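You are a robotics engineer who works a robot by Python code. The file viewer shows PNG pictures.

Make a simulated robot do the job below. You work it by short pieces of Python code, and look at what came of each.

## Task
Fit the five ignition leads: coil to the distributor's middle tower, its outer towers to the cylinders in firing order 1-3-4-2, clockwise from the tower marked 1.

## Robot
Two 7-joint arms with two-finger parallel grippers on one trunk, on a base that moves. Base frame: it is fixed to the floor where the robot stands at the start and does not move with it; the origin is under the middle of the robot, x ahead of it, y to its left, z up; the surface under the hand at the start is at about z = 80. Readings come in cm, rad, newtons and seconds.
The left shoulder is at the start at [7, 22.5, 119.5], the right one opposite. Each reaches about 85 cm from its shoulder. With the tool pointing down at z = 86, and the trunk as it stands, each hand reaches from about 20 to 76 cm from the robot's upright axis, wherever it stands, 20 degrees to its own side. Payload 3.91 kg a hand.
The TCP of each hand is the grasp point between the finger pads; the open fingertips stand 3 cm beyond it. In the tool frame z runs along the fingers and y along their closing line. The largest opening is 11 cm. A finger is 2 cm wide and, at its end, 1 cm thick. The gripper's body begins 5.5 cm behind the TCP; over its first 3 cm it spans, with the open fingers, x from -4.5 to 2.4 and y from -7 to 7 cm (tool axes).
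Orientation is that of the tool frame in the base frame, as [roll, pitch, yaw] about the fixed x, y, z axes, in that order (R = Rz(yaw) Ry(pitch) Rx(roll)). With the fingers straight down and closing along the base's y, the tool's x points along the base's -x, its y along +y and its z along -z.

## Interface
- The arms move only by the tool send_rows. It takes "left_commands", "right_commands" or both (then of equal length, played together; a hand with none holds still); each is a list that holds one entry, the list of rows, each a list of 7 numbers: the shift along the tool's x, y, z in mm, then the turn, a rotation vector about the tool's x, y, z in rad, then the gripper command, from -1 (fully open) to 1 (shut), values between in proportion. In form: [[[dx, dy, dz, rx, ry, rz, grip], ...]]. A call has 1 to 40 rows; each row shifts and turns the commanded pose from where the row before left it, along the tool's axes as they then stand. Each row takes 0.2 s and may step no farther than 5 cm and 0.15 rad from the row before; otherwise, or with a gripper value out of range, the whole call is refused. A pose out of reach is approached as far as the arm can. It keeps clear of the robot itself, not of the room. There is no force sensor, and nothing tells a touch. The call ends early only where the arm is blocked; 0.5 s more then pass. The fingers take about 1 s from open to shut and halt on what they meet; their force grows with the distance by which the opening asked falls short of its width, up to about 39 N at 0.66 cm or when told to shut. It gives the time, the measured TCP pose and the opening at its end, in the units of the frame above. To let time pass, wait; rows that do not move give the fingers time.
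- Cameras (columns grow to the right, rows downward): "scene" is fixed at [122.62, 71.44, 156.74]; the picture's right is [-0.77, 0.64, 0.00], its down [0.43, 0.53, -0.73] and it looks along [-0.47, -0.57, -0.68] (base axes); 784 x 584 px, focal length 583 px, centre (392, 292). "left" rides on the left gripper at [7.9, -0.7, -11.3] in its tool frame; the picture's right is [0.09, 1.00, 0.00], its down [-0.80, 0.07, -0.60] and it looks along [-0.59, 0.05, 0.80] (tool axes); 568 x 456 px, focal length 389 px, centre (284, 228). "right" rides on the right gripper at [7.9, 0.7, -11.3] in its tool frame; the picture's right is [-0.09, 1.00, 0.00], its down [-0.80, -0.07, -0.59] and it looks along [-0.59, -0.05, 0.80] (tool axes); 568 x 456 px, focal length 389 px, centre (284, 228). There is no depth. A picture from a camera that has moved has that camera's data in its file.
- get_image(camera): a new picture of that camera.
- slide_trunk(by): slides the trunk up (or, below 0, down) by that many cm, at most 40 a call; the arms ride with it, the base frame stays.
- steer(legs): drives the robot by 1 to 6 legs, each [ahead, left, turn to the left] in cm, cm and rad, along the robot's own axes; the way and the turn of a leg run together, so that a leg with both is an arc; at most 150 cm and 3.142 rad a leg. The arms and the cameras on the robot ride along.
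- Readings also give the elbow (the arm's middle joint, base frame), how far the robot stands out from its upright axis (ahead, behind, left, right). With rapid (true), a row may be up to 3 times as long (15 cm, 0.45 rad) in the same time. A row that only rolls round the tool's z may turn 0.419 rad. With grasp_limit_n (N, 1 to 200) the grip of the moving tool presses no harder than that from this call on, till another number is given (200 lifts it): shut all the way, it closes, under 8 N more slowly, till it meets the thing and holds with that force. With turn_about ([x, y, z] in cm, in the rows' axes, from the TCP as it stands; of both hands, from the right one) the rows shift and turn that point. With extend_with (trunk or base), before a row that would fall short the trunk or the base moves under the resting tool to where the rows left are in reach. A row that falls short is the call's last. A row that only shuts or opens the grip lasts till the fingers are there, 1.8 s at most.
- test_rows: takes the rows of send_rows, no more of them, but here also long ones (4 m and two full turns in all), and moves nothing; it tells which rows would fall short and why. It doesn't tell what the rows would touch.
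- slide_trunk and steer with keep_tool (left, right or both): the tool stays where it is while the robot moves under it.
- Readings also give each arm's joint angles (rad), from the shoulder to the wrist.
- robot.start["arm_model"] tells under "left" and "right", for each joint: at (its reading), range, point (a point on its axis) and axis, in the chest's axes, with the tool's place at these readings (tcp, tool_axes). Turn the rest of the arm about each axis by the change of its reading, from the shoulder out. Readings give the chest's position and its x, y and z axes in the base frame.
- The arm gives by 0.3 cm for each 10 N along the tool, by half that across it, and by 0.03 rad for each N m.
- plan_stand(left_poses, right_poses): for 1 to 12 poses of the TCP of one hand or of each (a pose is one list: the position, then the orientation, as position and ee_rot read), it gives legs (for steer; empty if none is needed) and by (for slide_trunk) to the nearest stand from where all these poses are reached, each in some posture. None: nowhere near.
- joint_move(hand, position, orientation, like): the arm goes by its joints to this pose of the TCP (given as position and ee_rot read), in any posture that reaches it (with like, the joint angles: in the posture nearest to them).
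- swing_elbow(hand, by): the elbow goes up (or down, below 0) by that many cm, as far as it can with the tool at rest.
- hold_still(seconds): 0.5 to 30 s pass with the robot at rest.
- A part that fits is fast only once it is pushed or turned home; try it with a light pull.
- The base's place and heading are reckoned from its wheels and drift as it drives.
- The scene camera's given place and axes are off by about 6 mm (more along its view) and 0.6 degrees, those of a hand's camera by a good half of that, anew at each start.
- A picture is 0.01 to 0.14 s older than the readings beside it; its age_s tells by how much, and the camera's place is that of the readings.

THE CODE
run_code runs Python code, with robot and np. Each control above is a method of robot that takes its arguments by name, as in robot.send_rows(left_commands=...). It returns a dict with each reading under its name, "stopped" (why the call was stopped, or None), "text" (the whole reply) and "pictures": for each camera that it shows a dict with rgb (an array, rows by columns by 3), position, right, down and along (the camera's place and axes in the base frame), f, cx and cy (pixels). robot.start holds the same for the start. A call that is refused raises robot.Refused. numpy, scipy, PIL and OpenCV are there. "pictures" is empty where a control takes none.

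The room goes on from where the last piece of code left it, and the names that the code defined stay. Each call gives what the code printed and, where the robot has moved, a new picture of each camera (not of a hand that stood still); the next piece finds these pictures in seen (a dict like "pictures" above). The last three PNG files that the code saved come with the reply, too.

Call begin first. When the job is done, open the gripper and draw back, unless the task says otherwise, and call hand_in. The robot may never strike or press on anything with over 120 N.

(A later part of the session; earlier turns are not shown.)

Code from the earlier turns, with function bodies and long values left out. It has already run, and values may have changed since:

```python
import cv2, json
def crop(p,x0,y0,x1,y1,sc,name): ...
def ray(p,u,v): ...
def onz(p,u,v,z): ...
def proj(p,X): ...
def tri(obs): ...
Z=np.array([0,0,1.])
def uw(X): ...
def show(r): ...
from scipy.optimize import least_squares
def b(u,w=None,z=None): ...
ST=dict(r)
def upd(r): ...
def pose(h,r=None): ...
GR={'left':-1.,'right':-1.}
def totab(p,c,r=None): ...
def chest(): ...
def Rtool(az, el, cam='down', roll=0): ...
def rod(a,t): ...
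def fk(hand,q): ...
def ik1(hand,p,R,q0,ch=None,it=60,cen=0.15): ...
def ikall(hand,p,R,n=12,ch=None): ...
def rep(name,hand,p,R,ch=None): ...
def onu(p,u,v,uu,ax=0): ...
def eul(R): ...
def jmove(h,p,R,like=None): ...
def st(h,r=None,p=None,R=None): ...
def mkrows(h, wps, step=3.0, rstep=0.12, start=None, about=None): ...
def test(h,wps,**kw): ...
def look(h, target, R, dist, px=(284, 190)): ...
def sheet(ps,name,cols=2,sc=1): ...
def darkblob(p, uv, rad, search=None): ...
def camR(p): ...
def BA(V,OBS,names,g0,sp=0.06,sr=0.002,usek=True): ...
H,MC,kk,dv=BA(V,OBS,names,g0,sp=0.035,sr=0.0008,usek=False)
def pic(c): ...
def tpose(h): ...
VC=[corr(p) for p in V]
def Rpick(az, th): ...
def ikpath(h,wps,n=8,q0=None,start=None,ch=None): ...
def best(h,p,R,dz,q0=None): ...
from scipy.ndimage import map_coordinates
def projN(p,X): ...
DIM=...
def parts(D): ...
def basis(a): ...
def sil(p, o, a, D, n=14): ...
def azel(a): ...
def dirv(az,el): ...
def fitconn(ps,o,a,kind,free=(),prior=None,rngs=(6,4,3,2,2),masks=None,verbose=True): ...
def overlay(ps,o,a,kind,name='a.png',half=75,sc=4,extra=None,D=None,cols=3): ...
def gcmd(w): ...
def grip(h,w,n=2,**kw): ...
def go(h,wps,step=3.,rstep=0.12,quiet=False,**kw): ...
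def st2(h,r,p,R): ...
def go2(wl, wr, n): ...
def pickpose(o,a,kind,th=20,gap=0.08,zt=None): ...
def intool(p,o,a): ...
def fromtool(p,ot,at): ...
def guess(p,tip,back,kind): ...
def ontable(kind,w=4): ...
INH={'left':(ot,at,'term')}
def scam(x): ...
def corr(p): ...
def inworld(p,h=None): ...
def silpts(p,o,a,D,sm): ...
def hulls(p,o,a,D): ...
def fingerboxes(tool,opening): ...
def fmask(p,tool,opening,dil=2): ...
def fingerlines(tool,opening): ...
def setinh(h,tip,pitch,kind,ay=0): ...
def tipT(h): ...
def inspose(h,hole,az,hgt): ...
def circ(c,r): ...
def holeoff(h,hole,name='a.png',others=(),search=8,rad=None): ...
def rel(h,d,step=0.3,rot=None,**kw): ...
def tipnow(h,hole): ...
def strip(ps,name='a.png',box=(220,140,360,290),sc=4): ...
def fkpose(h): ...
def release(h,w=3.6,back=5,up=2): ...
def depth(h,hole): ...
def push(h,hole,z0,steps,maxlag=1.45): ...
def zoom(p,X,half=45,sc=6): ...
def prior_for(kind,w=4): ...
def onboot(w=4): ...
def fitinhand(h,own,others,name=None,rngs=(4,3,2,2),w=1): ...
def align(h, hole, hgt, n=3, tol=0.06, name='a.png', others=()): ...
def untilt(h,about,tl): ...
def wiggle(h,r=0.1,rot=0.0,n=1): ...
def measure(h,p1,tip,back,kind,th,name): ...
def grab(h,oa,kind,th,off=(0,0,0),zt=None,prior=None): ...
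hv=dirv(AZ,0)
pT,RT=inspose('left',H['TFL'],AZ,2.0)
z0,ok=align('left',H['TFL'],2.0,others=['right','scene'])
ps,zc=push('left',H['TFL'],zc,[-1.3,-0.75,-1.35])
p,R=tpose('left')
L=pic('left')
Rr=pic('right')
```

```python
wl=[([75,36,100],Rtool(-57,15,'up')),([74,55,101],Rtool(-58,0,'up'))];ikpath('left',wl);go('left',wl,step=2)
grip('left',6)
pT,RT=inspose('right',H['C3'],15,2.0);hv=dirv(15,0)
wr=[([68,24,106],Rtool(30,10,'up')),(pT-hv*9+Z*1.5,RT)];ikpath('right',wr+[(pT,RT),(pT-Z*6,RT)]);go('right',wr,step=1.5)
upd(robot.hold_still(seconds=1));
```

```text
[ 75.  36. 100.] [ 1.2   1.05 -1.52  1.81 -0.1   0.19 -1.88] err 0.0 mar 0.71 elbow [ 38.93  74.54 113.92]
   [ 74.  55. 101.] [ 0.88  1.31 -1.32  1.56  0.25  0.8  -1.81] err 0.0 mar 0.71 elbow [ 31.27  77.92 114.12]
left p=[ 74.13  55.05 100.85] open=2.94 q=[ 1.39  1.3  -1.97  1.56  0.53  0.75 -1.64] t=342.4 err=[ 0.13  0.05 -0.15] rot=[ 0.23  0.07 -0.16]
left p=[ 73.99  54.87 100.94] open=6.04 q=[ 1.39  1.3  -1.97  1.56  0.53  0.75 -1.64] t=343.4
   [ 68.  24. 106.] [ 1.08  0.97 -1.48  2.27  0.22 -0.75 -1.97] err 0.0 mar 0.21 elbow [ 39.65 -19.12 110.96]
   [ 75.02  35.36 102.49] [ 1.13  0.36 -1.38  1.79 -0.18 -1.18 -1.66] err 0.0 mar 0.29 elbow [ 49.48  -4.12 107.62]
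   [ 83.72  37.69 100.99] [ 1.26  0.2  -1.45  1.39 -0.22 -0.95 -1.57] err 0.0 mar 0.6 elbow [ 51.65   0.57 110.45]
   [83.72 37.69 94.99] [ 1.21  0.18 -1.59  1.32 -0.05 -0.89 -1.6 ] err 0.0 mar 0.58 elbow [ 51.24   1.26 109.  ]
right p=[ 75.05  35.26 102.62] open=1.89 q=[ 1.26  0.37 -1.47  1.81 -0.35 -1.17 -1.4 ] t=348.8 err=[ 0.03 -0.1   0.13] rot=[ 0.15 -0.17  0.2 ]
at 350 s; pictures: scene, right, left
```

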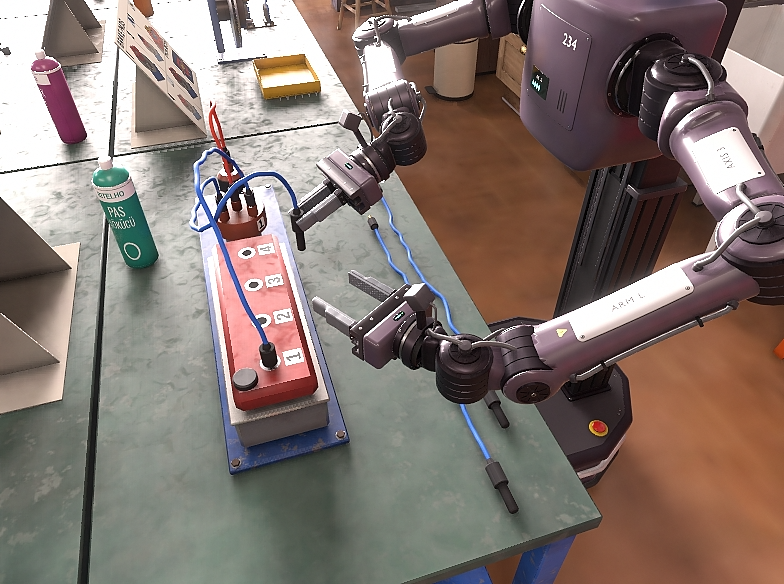

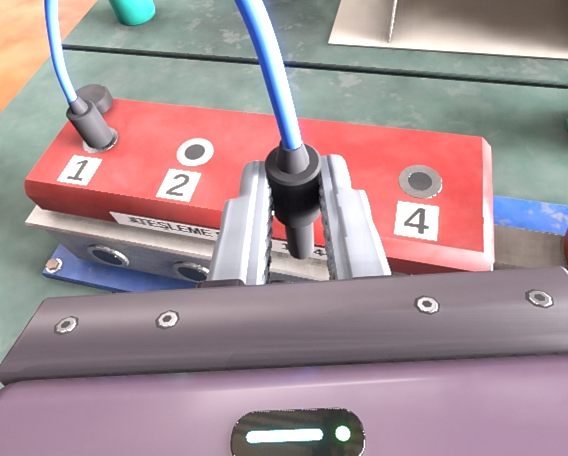

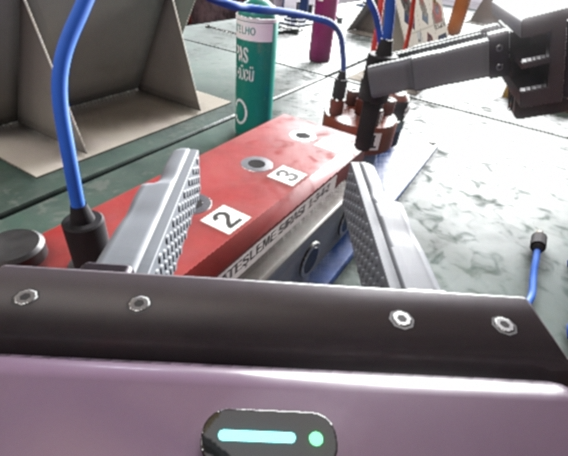

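```python
def fitring(p,c,rads=(0.8,1.45),mask=None,rg=5):
    # fit horizontal circles (hole rim, washer rim) at known z to image edges
    im=cv2.GaussianBlur(np.sqrt(p['rgb'].astype(np.float32)),(0,0),0.7);c=np.array(c,float);rr=list(rads)
    for rg in(rg,3,2):
        data=[]
        for k,r_ in enumerate(rr):
            q=projN(p,circ(c,r_));q2=projN(p,circ(c,r_+0.05));nr=q2-q;tg=np.roll(q,-1,0)-np.roll(q,1,0);n2=np.stack([tg[:,1],-tg[:,0]],1);n2/=np.linalg.norm(n2,axis=1)[:,None];n2*=np.sign((n2*nr).sum(1))[:,None]
            ts=np.arange(-rg-1,rg+1.01,0.25)
            for j,(qq,nn) in enumerate(zip(q,n2)):
                if mask is not None and mask[int(np.clip(qq[1],0,mask.shape[0]-1)),int(np.clip(qq[0],0,mask.shape[1]-1))]: continue
                pts=qq+np.outer(ts,nn);pr=np.stack([map_coordinates(im[...,cc],[pts[:,1],pts[:,0]],order=1) for cc in range(3)],1);d=pr[8:]-pr[:-8]
                gm=d.mean(1) if k==0 else (d[:,0]-d[:,1:].mean(1));i=gm.argmax()
                if gm[i]>0.4 and 0<i<len(gm)-1: data.append((k,j,qq+nn*ts[4:-4][i],nn))
        if len(data)<12: return None
        def res(x):
            qs=[projN(p,circ(c+[x[0],x[1],0],r_+x[2+k])) for k,r_ in enumerate(rr)]
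            return np.r_[[(qs[k][j]-t)@nn for k,j,t,nn in data],x[2:]*10]
        x=least_squares(res,np.zeros(2+len(rr)),loss='soft_l1',f_scale=0.5).x;c=c+[x[0],x[1],0];rr=[r_+x[2+k] for k,r_ in enumerate(rr)]
    return c,rr,len(data)
def alignB(h,hole,hgt,n=3,tol=0.06,name='a.png',others=()):
    zs=[]
    for i in range(n):
        p=pic(h);kind=INH[h][2];o,a=inworld(p);tip=o+a*DIM[kind]['lp']
        pp,RR=pose(h);zs+=[tip[2]-hole[2],(pp+RR@tipT(h))[2]-hole[2]];zz=np.mean(zs+[hgt])
        m=fmask(p,p['tool'],ST[h+'_opening'],dil=3);m2=np.zeros_like(m)
        for h_ in hulls(p,o,a,DIM[kind]): cv2.fillConvexPoly(m2,np.round(h_).astype(np.int32),1)
        m|=cv2.dilate(m2,np.ones((7,7),np.uint8))
        f=fitring(p,np.r_[hole[:2],tip[2]-zz],mask=m)
        if f is None: print('ring not found',hole-tip);X=hole;e=np.ones(3);break
        X=f[0];e=X-tip;print('hole-tip',e,'seen-model',(X-hole)[:2],'r',np.array(f[1]),f[2],'tilt',np.degrees(a[:2]))
        if np.hypot(*e[:2])<tol or i==n-1: break
        R=p['tool'][1];upd(robot.send_rows(**{h+'_commands':[[[float(x) for x in(*(R.T@np.r_[e[:2],0]*10),0,0,0,GR[h])],[0,0,0,0,0,0,GR[h]]]]}))
    if name: overlay([p]+[pic(c) for c in others],o,a,kind,name,half=75,sc=4,extra=[circ(X,0.8),circ(X,f[1][1] if f else 1.45),np.r_[tip[:2],X[2]]])
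    return zz,np.hypot(*e[:2])<0.11
print(fitring(VC[14],H['C3']))
go('right',[(pT-hv*3,RT),(pT,RT)],step=0.8);upd(robot.hold_still(seconds=1))
z0,ok=alignB('right',H['C3'],2.0,others=['left','scene']);print(z0,ok)
```

```text
(array([86.04, 38.31, 92.34]), [np.float64(0.7933348928060442), np.float64(1.4828907899996198)], 96)
right p=[ 83.69  37.73 100.77] open=1.89 q=[ 1.32  0.21 -1.53  1.42 -0.27 -0.95 -1.45] t=352.7 err=[-0.03  0.03 -0.23] rot=[0.02 0.   0.1 ]
hole-tip [ 0.11 -0.23 -1.89] seen-model [ 0.1  -0.13] r [0.8  1.45] 30 tilt [-0.02  0.03]
hole-tip [-0.03  0.01 -1.89] seen-model [-0.03 -0.09] r [0.8  1.47] 30 tilt [-0.07  0.04]
1.8921125967568344 True
at 354 s; pictures: scene, right, a.png
```

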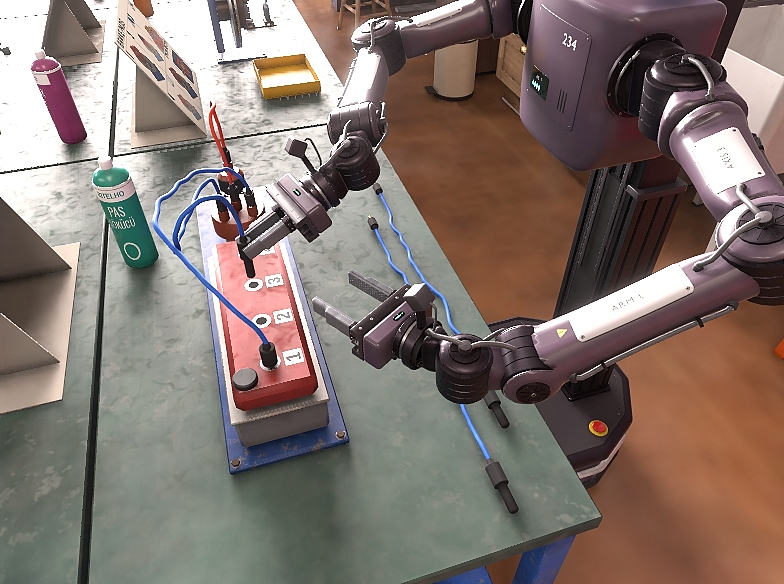

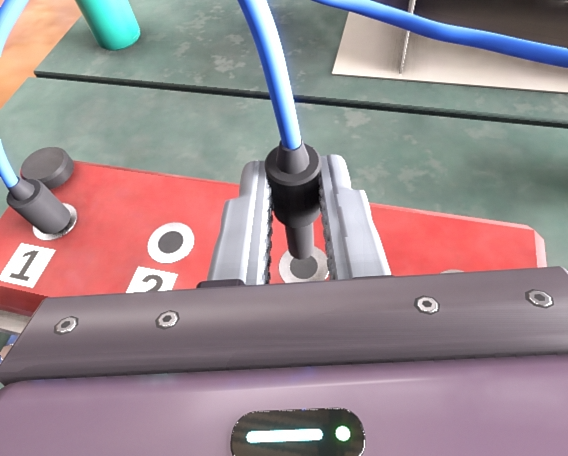

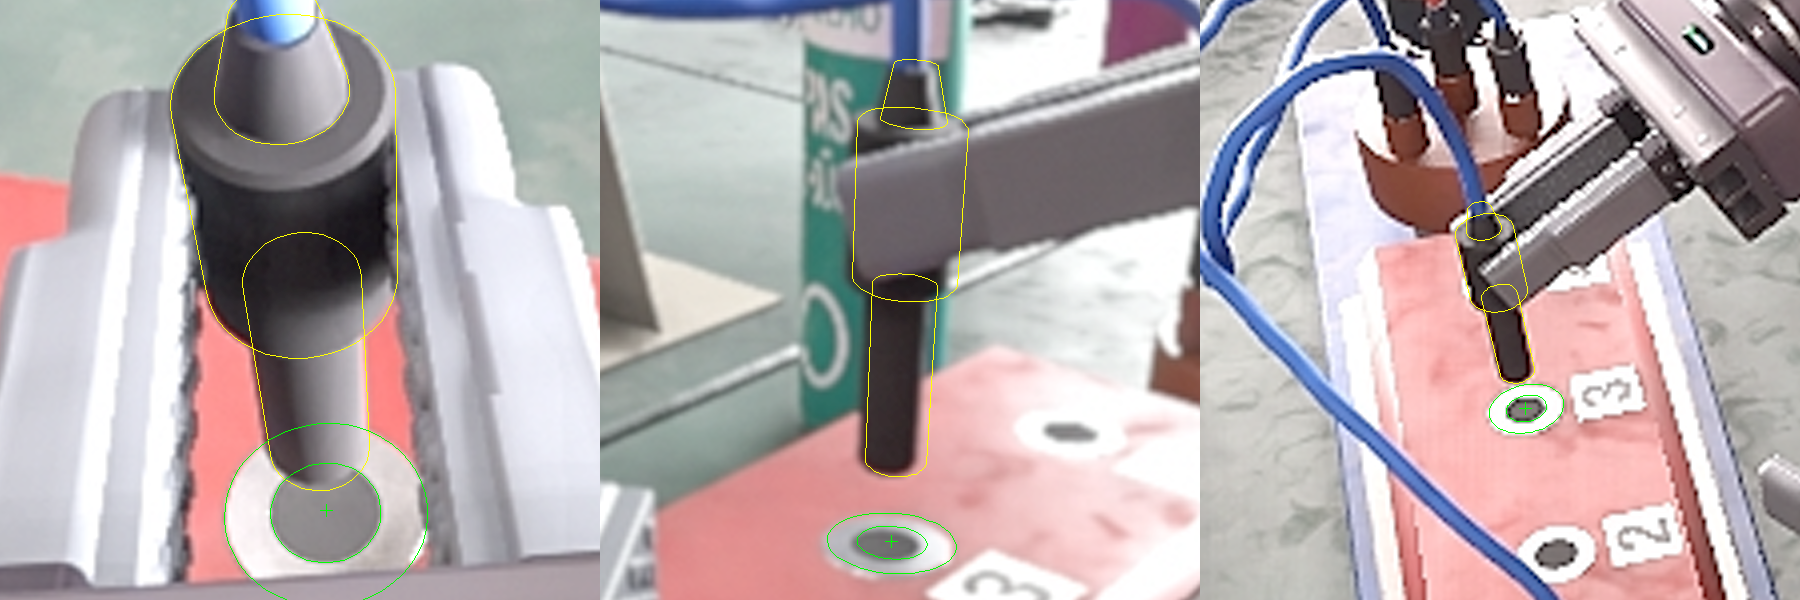

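```python
def seatboot(h,hole,zc,oc):
    ims=[]
    ps,zc=push(h,hole,zc,[-0.6])
    t=depth(h,hole)[1]
    if t[2]>-0.25: print('not entered');return zc,False
    ps,zc=push(h,hole,zc,[-1.8,-2.8])
    p,t,tl=depth(h,hole);untilt(h,hole+Z*0.5,tl*0.8);tl0=tl*0.8;last=0
    for i in range(14):
        p,t,tl=depth(h,hole);lag=t[2]-zc
        stp=float(np.clip(1.45-lag,0.15,0.5))
        ps,zc=push(h,hole,zc,[zc-stp],maxlag=1.75)
        wiggle(h,0.12);p,t,tl=depth(h,hole);print('   after wiggle',t,tl,'lag',round(t[2]-zc,2))
        ims.append(zoom(pic(oc),hole+Z*1.2,half=36,sc=6))
        if t[2]-zc>1.42: break
    sheet(ims[-4:],'a.png',cols=4)
    return zc,tl0
rel('right',-hv*0.05)
zc,tl0=seatboot('right',H['C3'],z0,'left')
```

```text
right moved [-0.02  0.02  0.01] asked [-0.05 -0.01 -0.  ] rot [-0.01 -0.02 -0.  ] open 1.89 
cmd -0.60 tip [ 0.   -0.11 -0.7 ] lag -0.10 tilt [ 0.12 -0.14] 1.89 
cmd -1.80 tip [-0.07 -0.13 -1.61] lag 0.19 tilt [0.41 0.  ] 1.89 
cmd -2.80 tip [ 0.05 -0.17 -2.4 ] lag 0.40 tilt [ 0.57 -0.05] 1.89 
cmd -3.30 tip [-0.01 -0.12 -2.47] lag 0.83 tilt [0.51 0.01] 1.89 
   after wiggle [-0.04 -0.14 -2.58] [0.38 0.09] lag 0.72
cmd -3.80 tip [ 0.03 -0.05 -3.1 ] lag 0.70 tilt [0.32 0.11] 1.89 
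   after wiggle [-0.03 -0.1  -3.14] [0.2  0.07] lag 0.66
cmd -4.30 tip [ 0.02 -0.09 -3.31] lag 0.99 tilt [0.39 0.14] 1.89 
   after wiggle [ 0.01 -0.12 -3.58] [0.23 0.05] lag 0.72
cmd -4.80 tip [ 0.04 -0.12 -3.62] lag 1.18 tilt [0.62 0.2 ] 1.89 
   after wiggle [-0.01 -0.1  -4.03] [0.35 0.23] lag 0.77
cmd -5.30 tip [ 0.05 -0.13 -4.04] lag 1.26 tilt [0.51 0.31] 1.89 
   after wiggle [-0.03 -0.16 -4.08] [0.51 0.22] lag 1.22
cmd -5.53 tip [-0.02 -0.16 -4.07] lag 1.45 tilt [0.52 0.25] 1.89 
   after wiggle [-0.08 -0.14 -4.09] [0.59 0.24] lag 1.44
at 379 s; pictures: scene, right, left, a.png
```

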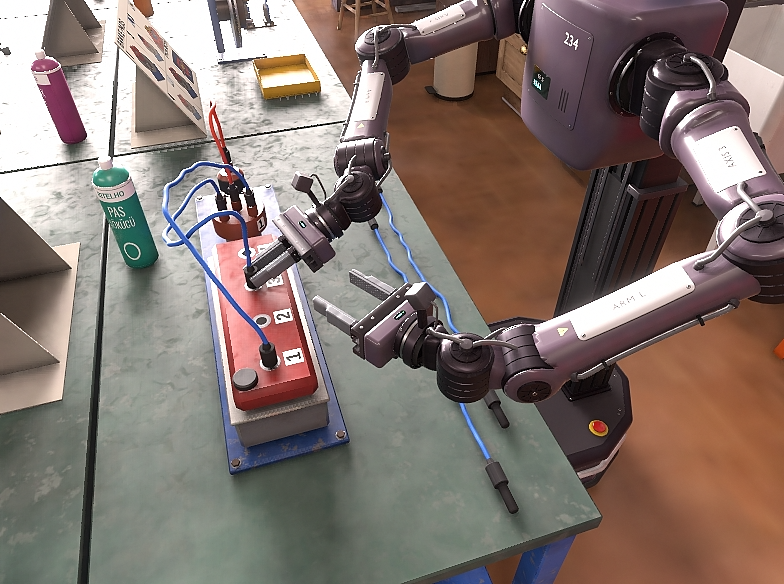

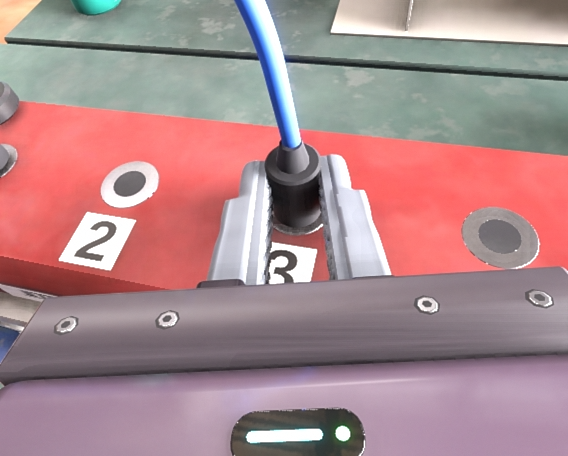

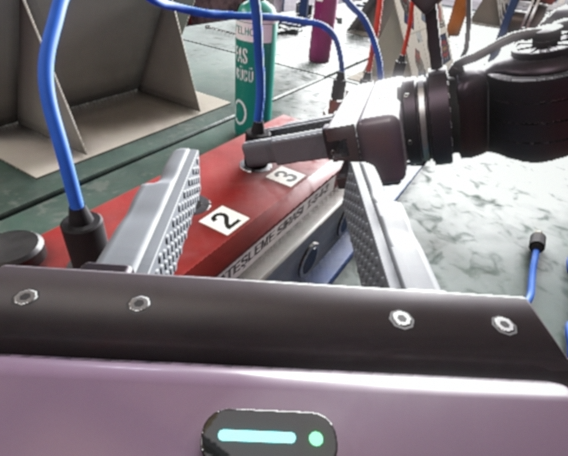

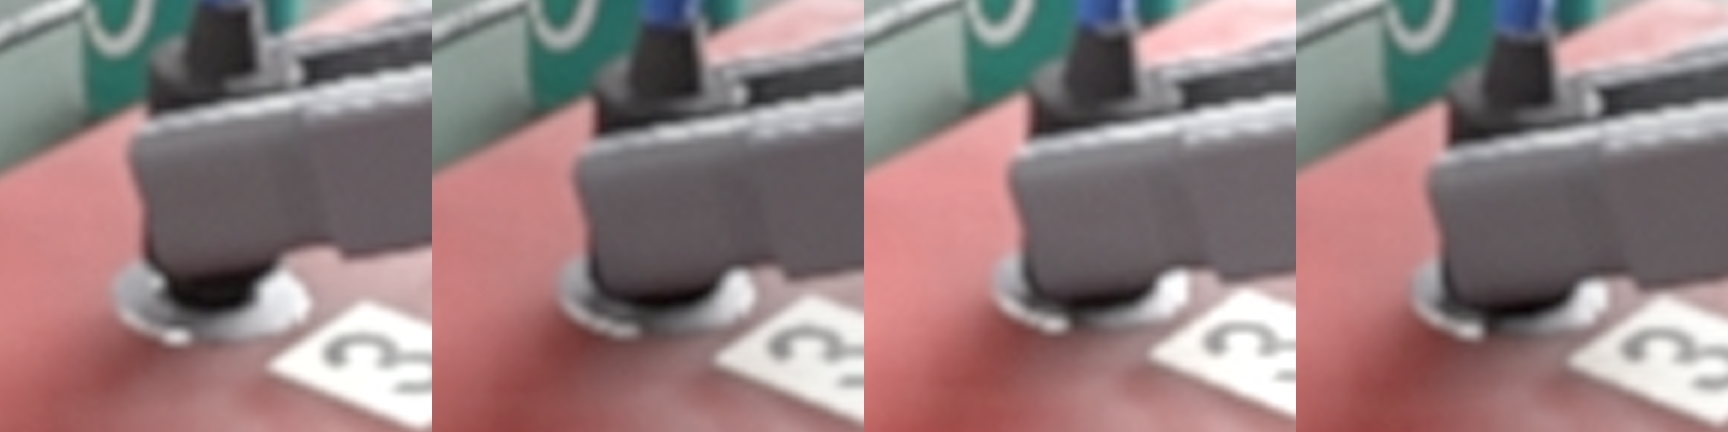

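```python
untilt('right',H['C3']+Z*0.5,-tl0)
ps,zc=push('right',H['C3'],zc,[-4.1,-3.55,-4.15])
release('right',w=4.2)
sheet([zoom(pic('left'),H['C3']+Z*1.5,half=45,sc=8)],'a.png',cols=1)
wr=[([68,24,104],Rtool(35,30,'up')),([62,14,101],Rtool(70,60,'up')),([59.5,11,92],Rpick(-90,0))]
ikpath('right',wr);go('right',wr)
wl=[([66,66,103],Rtool(-65,45,'up')),([60,76,92],Rpick(90,5))]
ikpath('left',wl);go('left',wl)
grip('left',4.5);grip('right',3.6)
L1=pic('left');R1=pic('right')
```

```text
cmd -4.10 tip [-0.01 -0.21 -4.05] lag 0.05 tilt [ 0.07 -0.29] 1.89 
cmd -3.55 tip [ 0.05 -0.15 -4.01] lag -0.46 tilt [-0.35 -0.34] 1.89 
cmd -4.15 tip [ 0.06 -0.21 -4.13] lag 0.02 tilt [ 0.24 -0.17] 1.89 
right p=[83.54 37.77 94.89] open=4.22 q=[ 1.29  0.19 -1.69  1.35 -0.1  -0.9  -1.46] t=384.8
right p=[76.41 35.74 99.81] open=4.22 q=[ 1.29  0.35 -1.58  1.73 -0.23 -1.12 -1.43] t=387.2 err=[-0.04  0.04 -0.09] rot=[-0.21 -0.03 -0.04]
   [ 68.  24. 104.] [ 1.18  0.91 -1.22  2.2  -0.7  -0.64 -1.38] err 0.0 mar 0.31 elbow [ 42.   -17.74 112.91]
   [ 62.  14. 101.] [ 1.58  1.07 -1.43  2.07 -1.18  0.18 -1.73] err 0.0 mar 0.29 elbow [ 39.46 -20.54 120.22]
   [59.5 11.  92. ] [ 1.9   0.7  -2.02  1.97 -1.26  0.14 -1.91] err 0.0 mar 0.21 elbow [ 46.42 -13.15 126.79]
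right p=[59.51 10.84 92.09] open=4.22 q=[ 1.83  0.74 -1.9   1.98 -1.35  0.11 -1.91] t=391.5 err=[ 0.01 -0.16  0.09] rot=[-0.14  0.09 -0.23]
   [ 66.  66. 103.] [ 1.59  1.47 -1.47  1.57 -1.22  0.65 -2.44] err 0.0 mar 0.24 elbow [ 28.6   79.36 119.57]
   [60. 76. 92.] [ 1.96  1.33 -2.06  1.6  -1.46 -0.   -2.89] err 0.91 mar 0.01 elbow [ 32.04  78.46 121.67]
left p=[60.   75.91 92.07] open=6.04 q=[ 2.12  1.33 -2.25  1.63 -1.44  0.03 -2.87] t=395.8 err=[ 0.   -0.09  0.07] rot=[-0.18 -0.31  0.08]
left p=[60.   75.96 92.06] open=4.54 q=[ 2.12  1.33 -2.25  1.63 -1.44  0.03 -2.87] t=396.8
right p=[59.29 11.03 92.  ] open=3.62 q=[ 1.82  0.74 -1.9   1.98 -1.35  0.11 -1.92] t=398.1
at 398 s; pictures: scene, right, left, a.png
```

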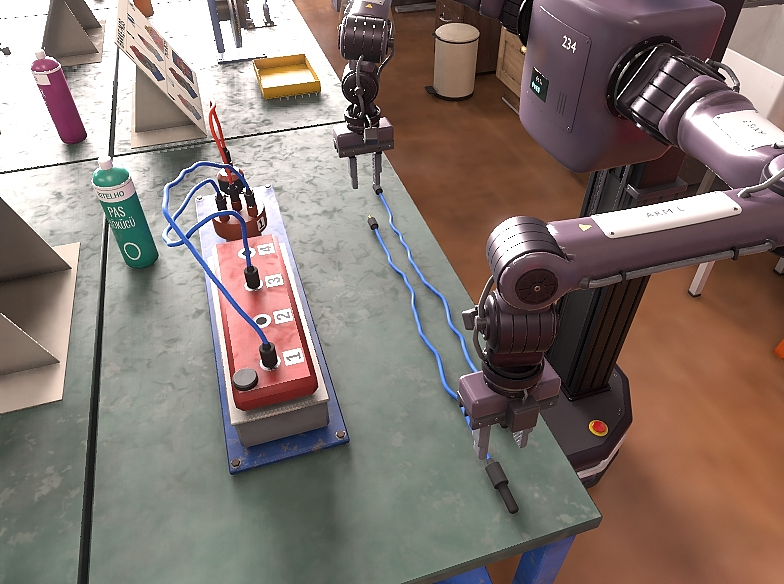

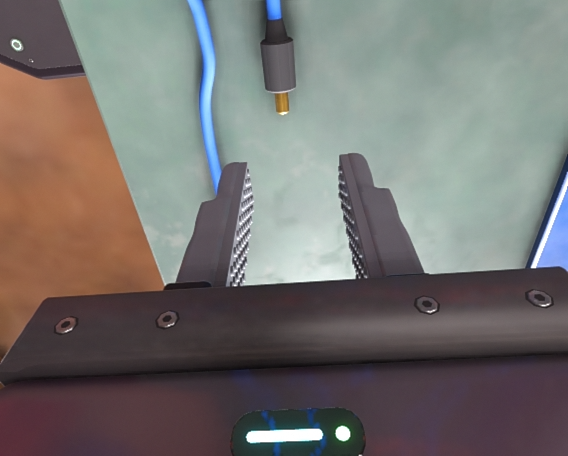

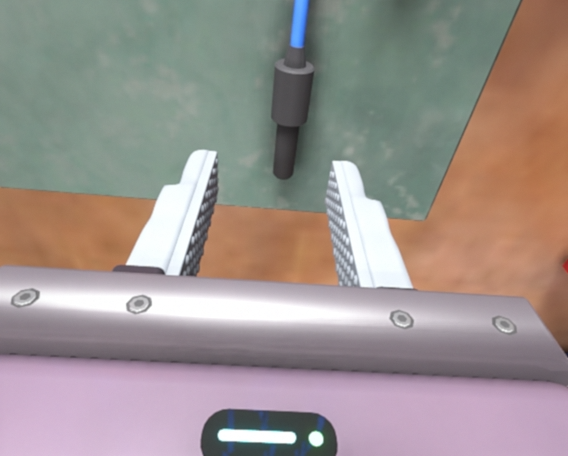

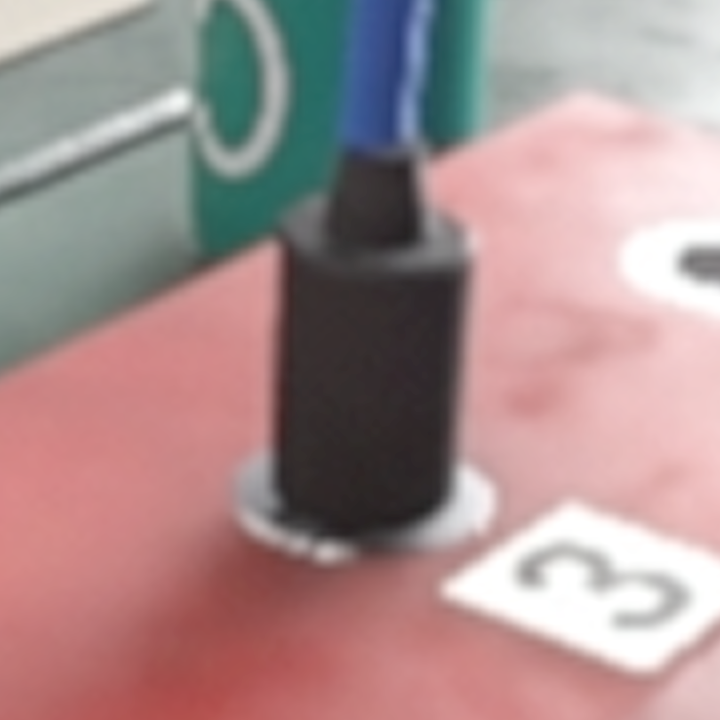

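```python
print([onz(R1,u,v,80.5) for u,v in[(207,45),(208,70),(205,100)]])
Cb=measure('left',L1,(283,176),(298,48),'boot',25,'a.png')
Ct=measure('right',R1,(282,114),(275,21),'term',22,'b.png')
```

```text
[array([55.  , 14.86, 80.5 ]), array([54.78, 13.56, 80.5 ]), array([54.25, 11.89, 80.5 ])]
o [59.32 77.2  81.18] a [ 0.    1.   -0.04] azel [89.87 -2.55] {} n [71] med 0.24
left p=[59.15 74.83 86.43] open=4.54 q=[ 1.96  1.18 -2.32  1.75 -1.36 -0.27 -2.6 ] t=399.5 err=[-0.17  0.09  0.09] rot=[ 0.22  0.1  -0.15]
o [59.33 77.17 81.17] a [ 0.01  1.   -0.03] azel [89.68 -1.77] {} n [69] med 0.24
o [58.82 12.43 80.98] a [-0.01 -1.   -0.03] azel [-90.53  -1.86] {} n [69] med 0.24
right p=[58.93 14.76 86.33] open=3.62 q=[ 1.86  0.19 -2.2   1.78 -1.31  0.14 -1.64] t=401.0 err=[ 0.1   0.13 -0.01] rot=[ 0.24 -0.2   0.09]
o [58.85 12.5  80.98] a [-0.01 -1.    0.01] azel [-90.42   0.3 ] {} n [57] med 0.24
at 401 s; pictures: scene, right, left, a.png, b.png
```

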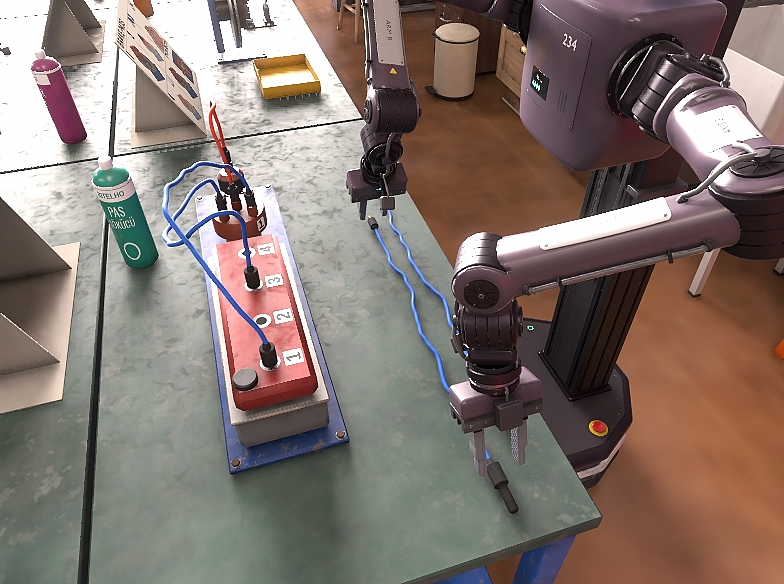

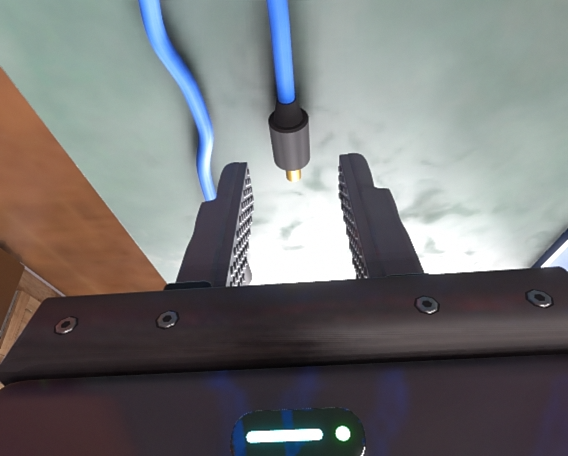

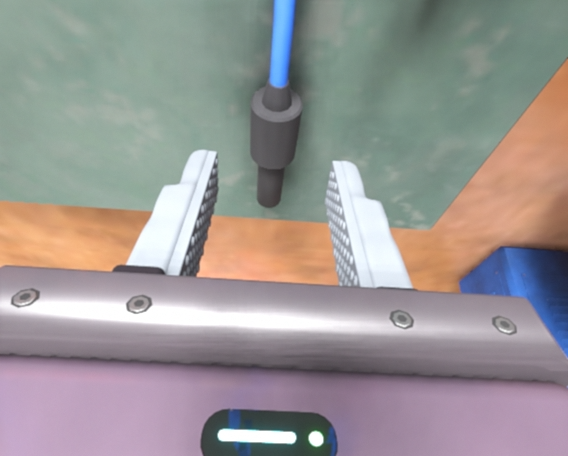

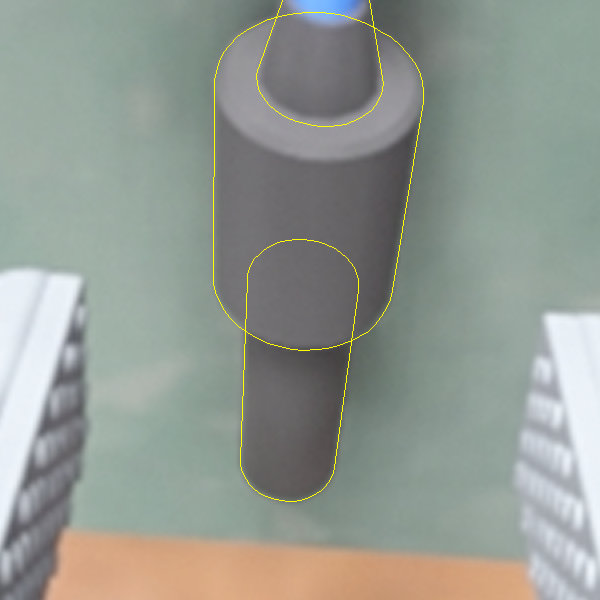

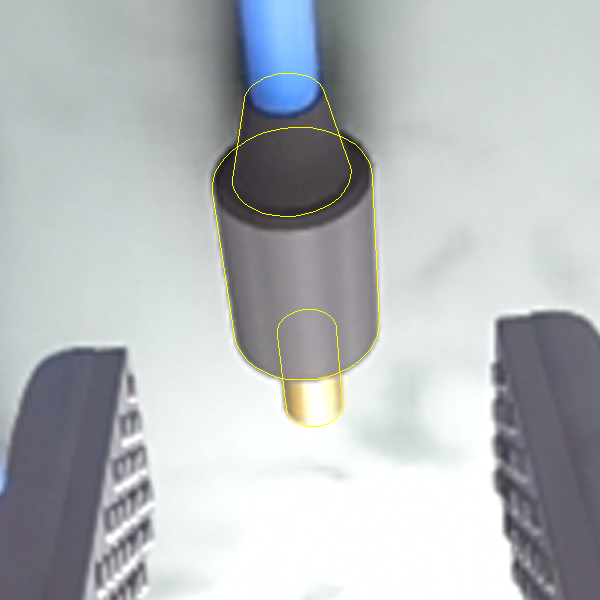

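```python
pl,Rl=grab('left',Cb,'boot',25,off=(0,0,-0.08));pr,Rr_=grab('right',(Ct[0],dirv(-90.5,-1)),'term',20,off=(0,0.1,-0.08))
go2([(pl+Z*6+[2,-1,0],Rl)],[(pr+Z*6+[2,1,0],Rr_)],[6])
wl=[([64,67,98],Rtool(-85,88,'up')),([66,54,106],Rtool(-75,52,'up')),([67,44,110],Rtool(-60,22,'up')),([69,39,110],Rtool(-50,-3,'up'))]
wr=[([64,14,98],Rtool(85,85,'up')),([66,11,105],Rtool(70,50,'up')),([67,10,108],Rtool(55,20,'up')),([69,14,109],Rtool(50,-3,'up'))]
ikpath('left',wl);ikpath('right',wr)
print(ST['left_opening'],ST['right_opening'])
if 1.7<ST['left_opening']<2.1 and 1.4<ST['right_opening']<1.7:
    go2(wl,wr,[8,10,10,9]);upd(robot.hold_still(seconds=2))
    L=pic('left');Rr=pic('right')
    il0=fitinhand('left',L,[]);ir0=fitinhand('right',Rr,[])
    il=fitinhand('left',L,[Rr],name='a.png');ir=fitinhand('right',Rr,[L],name='b.png')
```

```text
left p=[59.37 74.66 83.28] open=4.54 q=[ 1.85  1.14 -2.33  1.7  -1.26 -0.29 -2.59] t=402.4 err=[ 0.06 -0.04  0.02] rot=[-0.28  0.06 -0.09]
o [59.34 77.19 81.17] a [0.   1.   0.01] azel [89.74  0.58] {} n [67] med 0.19
before close [-1.52  0.04  2.91] [-0.93  0.    0.37] pitch 21.985544474120903
left p=[59.36 74.57 83.27] open=1.93 q=[ 1.85  1.13 -2.33  1.7  -1.26 -0.29 -2.59] t=403.6
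right p=[58.67 14.66 83.22] open=3.62 q=[ 1.8   0.18 -2.23  1.75 -1.26  0.09 -1.64] t=405.0 err=[-0.19 -0.08 -0.04] rot=[-0.24 -0.08  0.02]
o [58.76 12.57 80.98] a [-0.01 -1.    0.02] azel [-90.3   0.9] {} n [50] med 0.25
before close [-1.23  0.11  2.8 ] [-0.95  0.    0.31] pitch 18.341986921810168
right p=[58.7  14.86 83.13] open=1.54 q=[ 1.8   0.18 -2.23  1.75 -1.26  0.09 -1.64] t=406.2
left p=[61.46 73.54 89.42] open=1.93 q=[ 1.96  1.11 -2.26  1.71 -1.43 -0.21 -2.57] t=407.9 err=[ 0.15 -0.16  0.16] rot=[0.01 0.19 0.36]
right p=[60.71 15.62 89.21] open=1.54 q=[ 1.96  0.15 -2.23  1.75 -1.27  0.27 -1.67] t=407.9 err=[-0.15 -0.11 -0.06] rot=[ 0.08  0.27 -0.21]
   [64. 67. 98.] [ 2.14  1.12 -2.18  1.63 -1.46  0.26 -2.6 ] err 0.22 mar 0.01 elbow [ 36.39  76.12 126.44]
   [ 66.  54. 106.] [ 1.96  1.27 -1.78  1.77 -1.19  0.6  -2.2 ] err 0.0 mar 0.02 elbow [ 33.53  77.96 123.15]
   [ 67.  44. 110.] [ 1.44  1.45 -1.41  2.11 -0.45  0.36 -1.72] err 0.0 mar 0.35 elbow [ 29.07  79.39 119.08]
   [ 69.  39. 110.] [ 1.    1.32 -1.34  2.15  0.23  0.1  -1.86] err 0.0 mar 0.35 elbow [ 31.61  78.42 114.85]
   [64. 14. 98.] [ 2.05  0.61 -2.04  1.83 -1.21  0.36 -1.85] err 0.0 mar 0.21 elbow [ 46.61 -10.87 130.62]
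   [ 66.  11. 105.] [ 1.79  1.17 -1.63  1.96 -0.99  0.38 -1.83] err 0.0 mar 0.28 elbow [ 36.63 -22.04 122.41]
   [ 67.  10. 108.] [ 1.3   1.49 -1.38  2.16 -0.33  0.26 -1.73] err 0.0 mar 0.36 elbow [ 27.66 -24.91 118.87]
   [ 69.  14. 109.] [ 0.94  1.35 -1.31  2.13  0.25  0.15 -1.87] err 0.0 mar 0.35 elbow [ 30.6  -24.   115.06]
1.93 1.54
left p=[ 68.88  38.97 109.79] open=1.93 q=[ 1.58  1.32 -2.01  2.16  0.41  0.09 -1.8 ] t=416.5 err=[-0.12 -0.03 -0.21] rot=[-0.13 -0.23  0.08]
right p=[ 69.12  14.15 108.96] open=1.54 q=[ 1.62  1.32 -2.09  2.13  0.44  0.12 -1.79] t=416.5 err=[ 0.12  0.15 -0.04] rot=[ 0.15  0.22 -0.17]
left in tool [-1.49 -0.09  2.94] [-0.91  0.01  0.41] pitch 24.3 tip [-5.14 -0.04  4.59] was [-5.23 -0.09  4.41]
right in tool [-1.26  0.03  2.78] [-0.94 -0.    0.33] pitch 19.1 tip [-2.63  0.03  3.26] was [-2.61  0.04  3.26]
left in tool [-1.39 -0.08  3.03] [-0.92  0.01  0.38] pitch 22.3 tip [-5.09 -0.05  4.55] was [-5.23 -0.09  4.41]
right in tool [-1.54  0.02  3.15] [-0.94  0.01  0.33] pitch 19.3 tip [-2.91  0.03  3.63] was [-2.61  0.04  3.26]
at 419 s; pictures: scene, right, left, a.png, b.png
```

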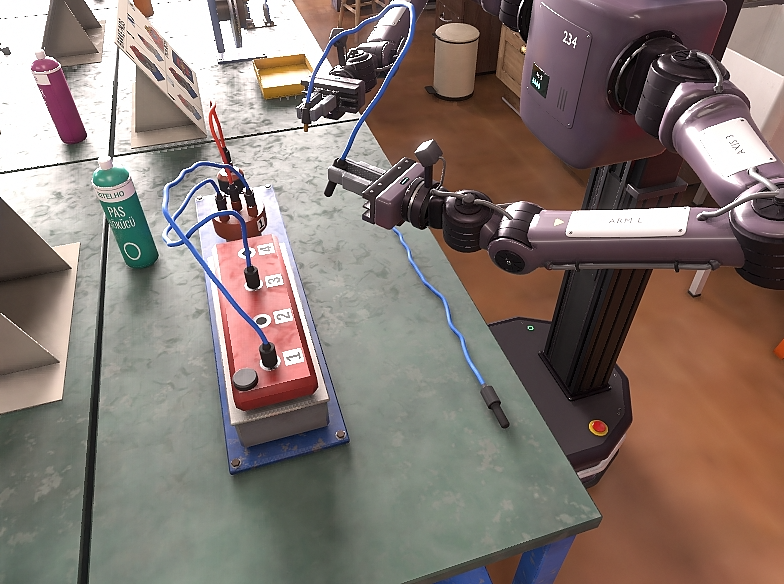

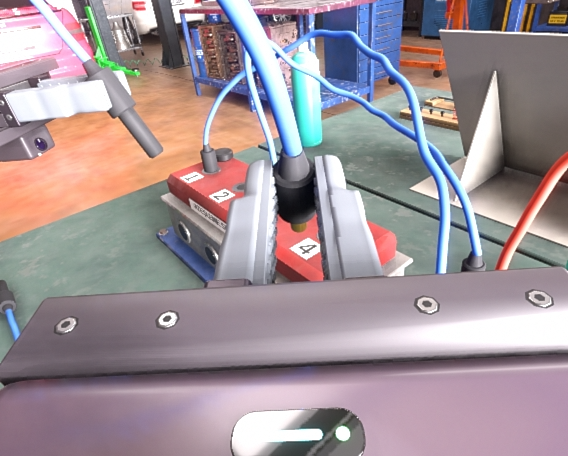

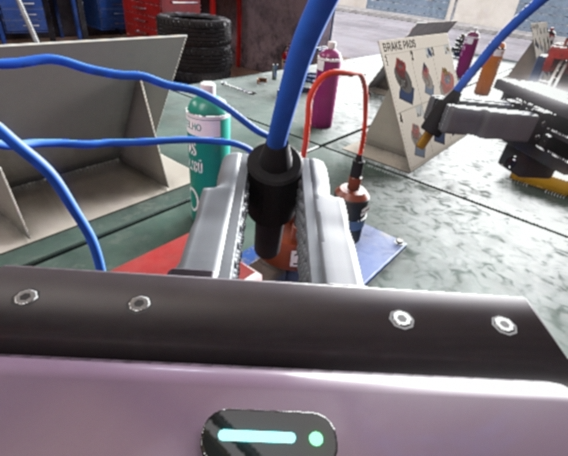

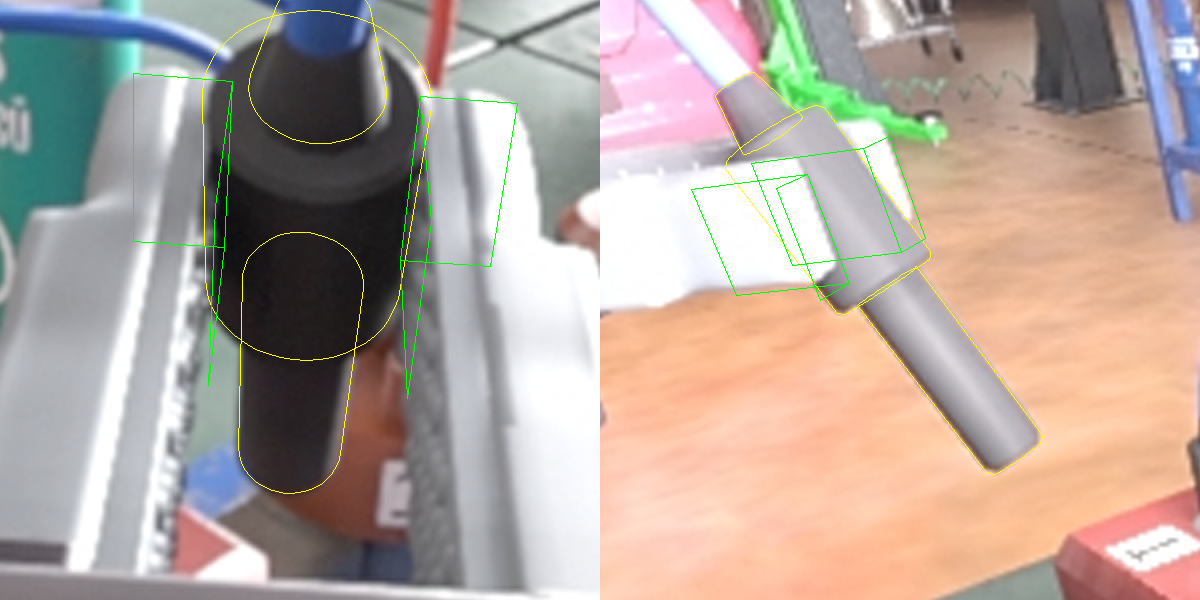

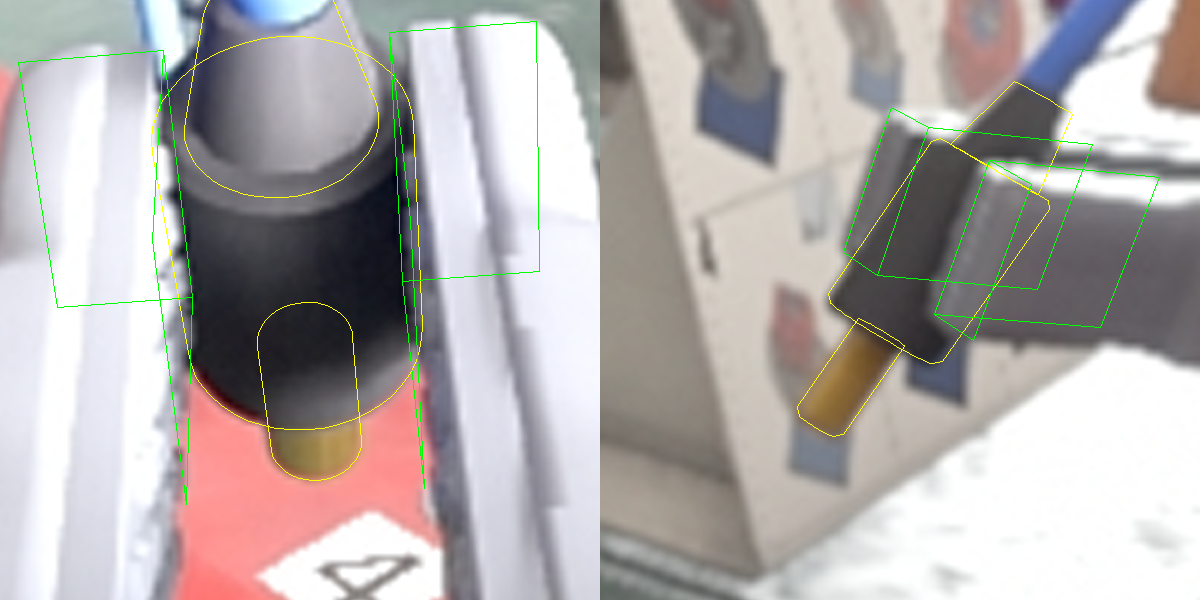

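```python
setinh('right',[-2.78,0.035,3.45],19.2,'term');setinh('left',[-5.2,-0.05,4.65],23,'boot',ay=0.012)
AZ=33;hv=dirv(AZ,0);pT,RT=inspose('right',H['TFR'],AZ,2.0)
wr=[(pT-hv*13+Z*2,RT)];wl=[([68,32,107],Rtool(-48,2,'up'))]
ikpath('right',wr+[(pT,RT),(pT-Z*3.5,RT)]);ikpath('left',wl)
go2(wl,wr,[14])
go('right',[(pT-hv*6+Z*0.2,RT)],step=0.7);upd(robot.hold_still(seconds=1));
```

```text
[ 75.67   1.66 100.05] [ 1.12  1.38 -1.45  1.91 -0.07  0.02 -1.77] err 0.0 mar 0.41 elbow [ 30.22 -24.37 116.82]
   [86.58  8.74 98.05] [ 1.11  0.94 -1.34  1.51 -0.17 -0.03 -1.83] err 0.0 mar 0.65 elbow [ 40.86 -18.29 111.72]
   [86.58  8.74 94.55] [ 1.06  0.9  -1.36  1.45 -0.1  -0.   -1.87] err 0.0 mar 1.01 elbow [ 41.04 -17.64 110.41]
   [ 68.  32. 107.] [ 1.08  1.13 -1.48  2.18  0.22 -0.17 -1.95] err 0.0 mar 0.33 elbow [ 36.25  76.05 113.15]
left p=[ 67.93  32.07 106.96] open=1.93 q=[ 1.51  1.12 -1.99  2.2   0.4  -0.19 -1.87] t=422.4 err=[-0.07  0.07 -0.04] rot=[-0.03 -0.11 -0.05]
right p=[75.71  1.59 99.99] open=1.54 q=[ 1.65  1.38 -2.05  1.92  0.05  0.01 -1.71] t=422.4 err=[ 0.03 -0.07 -0.06] rot=[-0.07 -0.22  0.01]
right p=[81.35  5.37 98.16] open=1.54 q=[ 1.58  1.12 -2.03  1.72  0.12 -0.03 -1.63] t=425.4 err=[-0.19 -0.1  -0.09] rot=[-0.13 -0.25  0.11]
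at 426 s; pictures: scene, right, left
```

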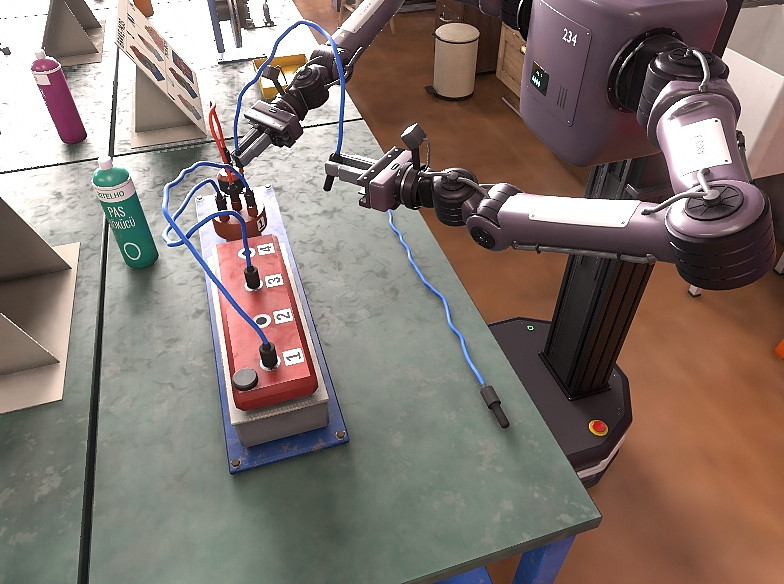

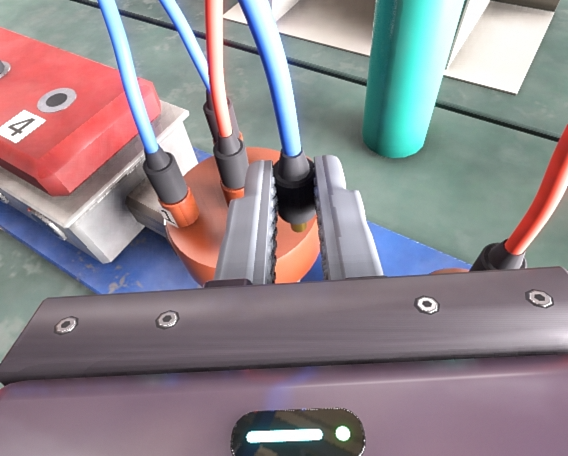

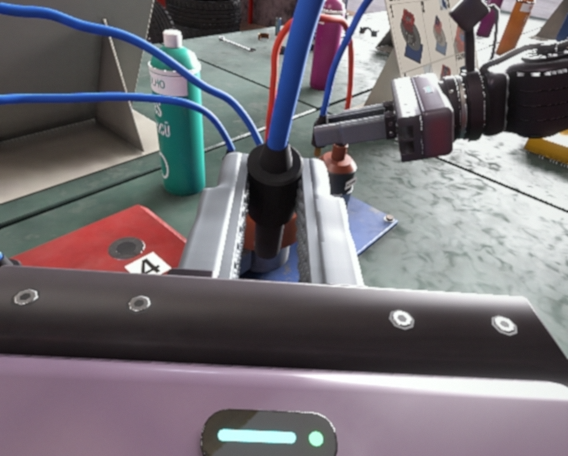

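```python
go2([([69,30,104],Rtool(-35,2,'up'))],[(pT,RT)],[12]);upd(robot.hold_still(seconds=1))
z0,ok=align('right',H['TFR'],2.0,others=['left','scene']);print(z0,ok)
```

```text
left p=[ 68.99  30.16 103.96] open=1.93 q=[ 1.38  0.94 -1.98  2.18  0.63 -0.53 -2.03] t=429.4 err=[-0.01  0.16 -0.04] rot=[0.16 0.23 0.15]
right p=[86.77  8.87 98.05] open=1.54 q=[ 1.56  0.93 -1.98  1.54  0.08 -0.03 -1.55] t=429.4 err=[0.19 0.13 0.  ] rot=[0.17 0.32 0.08]
hole-tip [-0.1 -0.1 -2. ] seen-model [0.07 0.05] r 0.43 tilt [-0.31  0.18]
hole-tip [-0.   -0.01 -1.97] seen-model [ 0.07 -0.07] r 0.43 tilt [-0.26  0.13]
1.9740617606176158 True
at 431 s; pictures: scene, right, left, a.png
```

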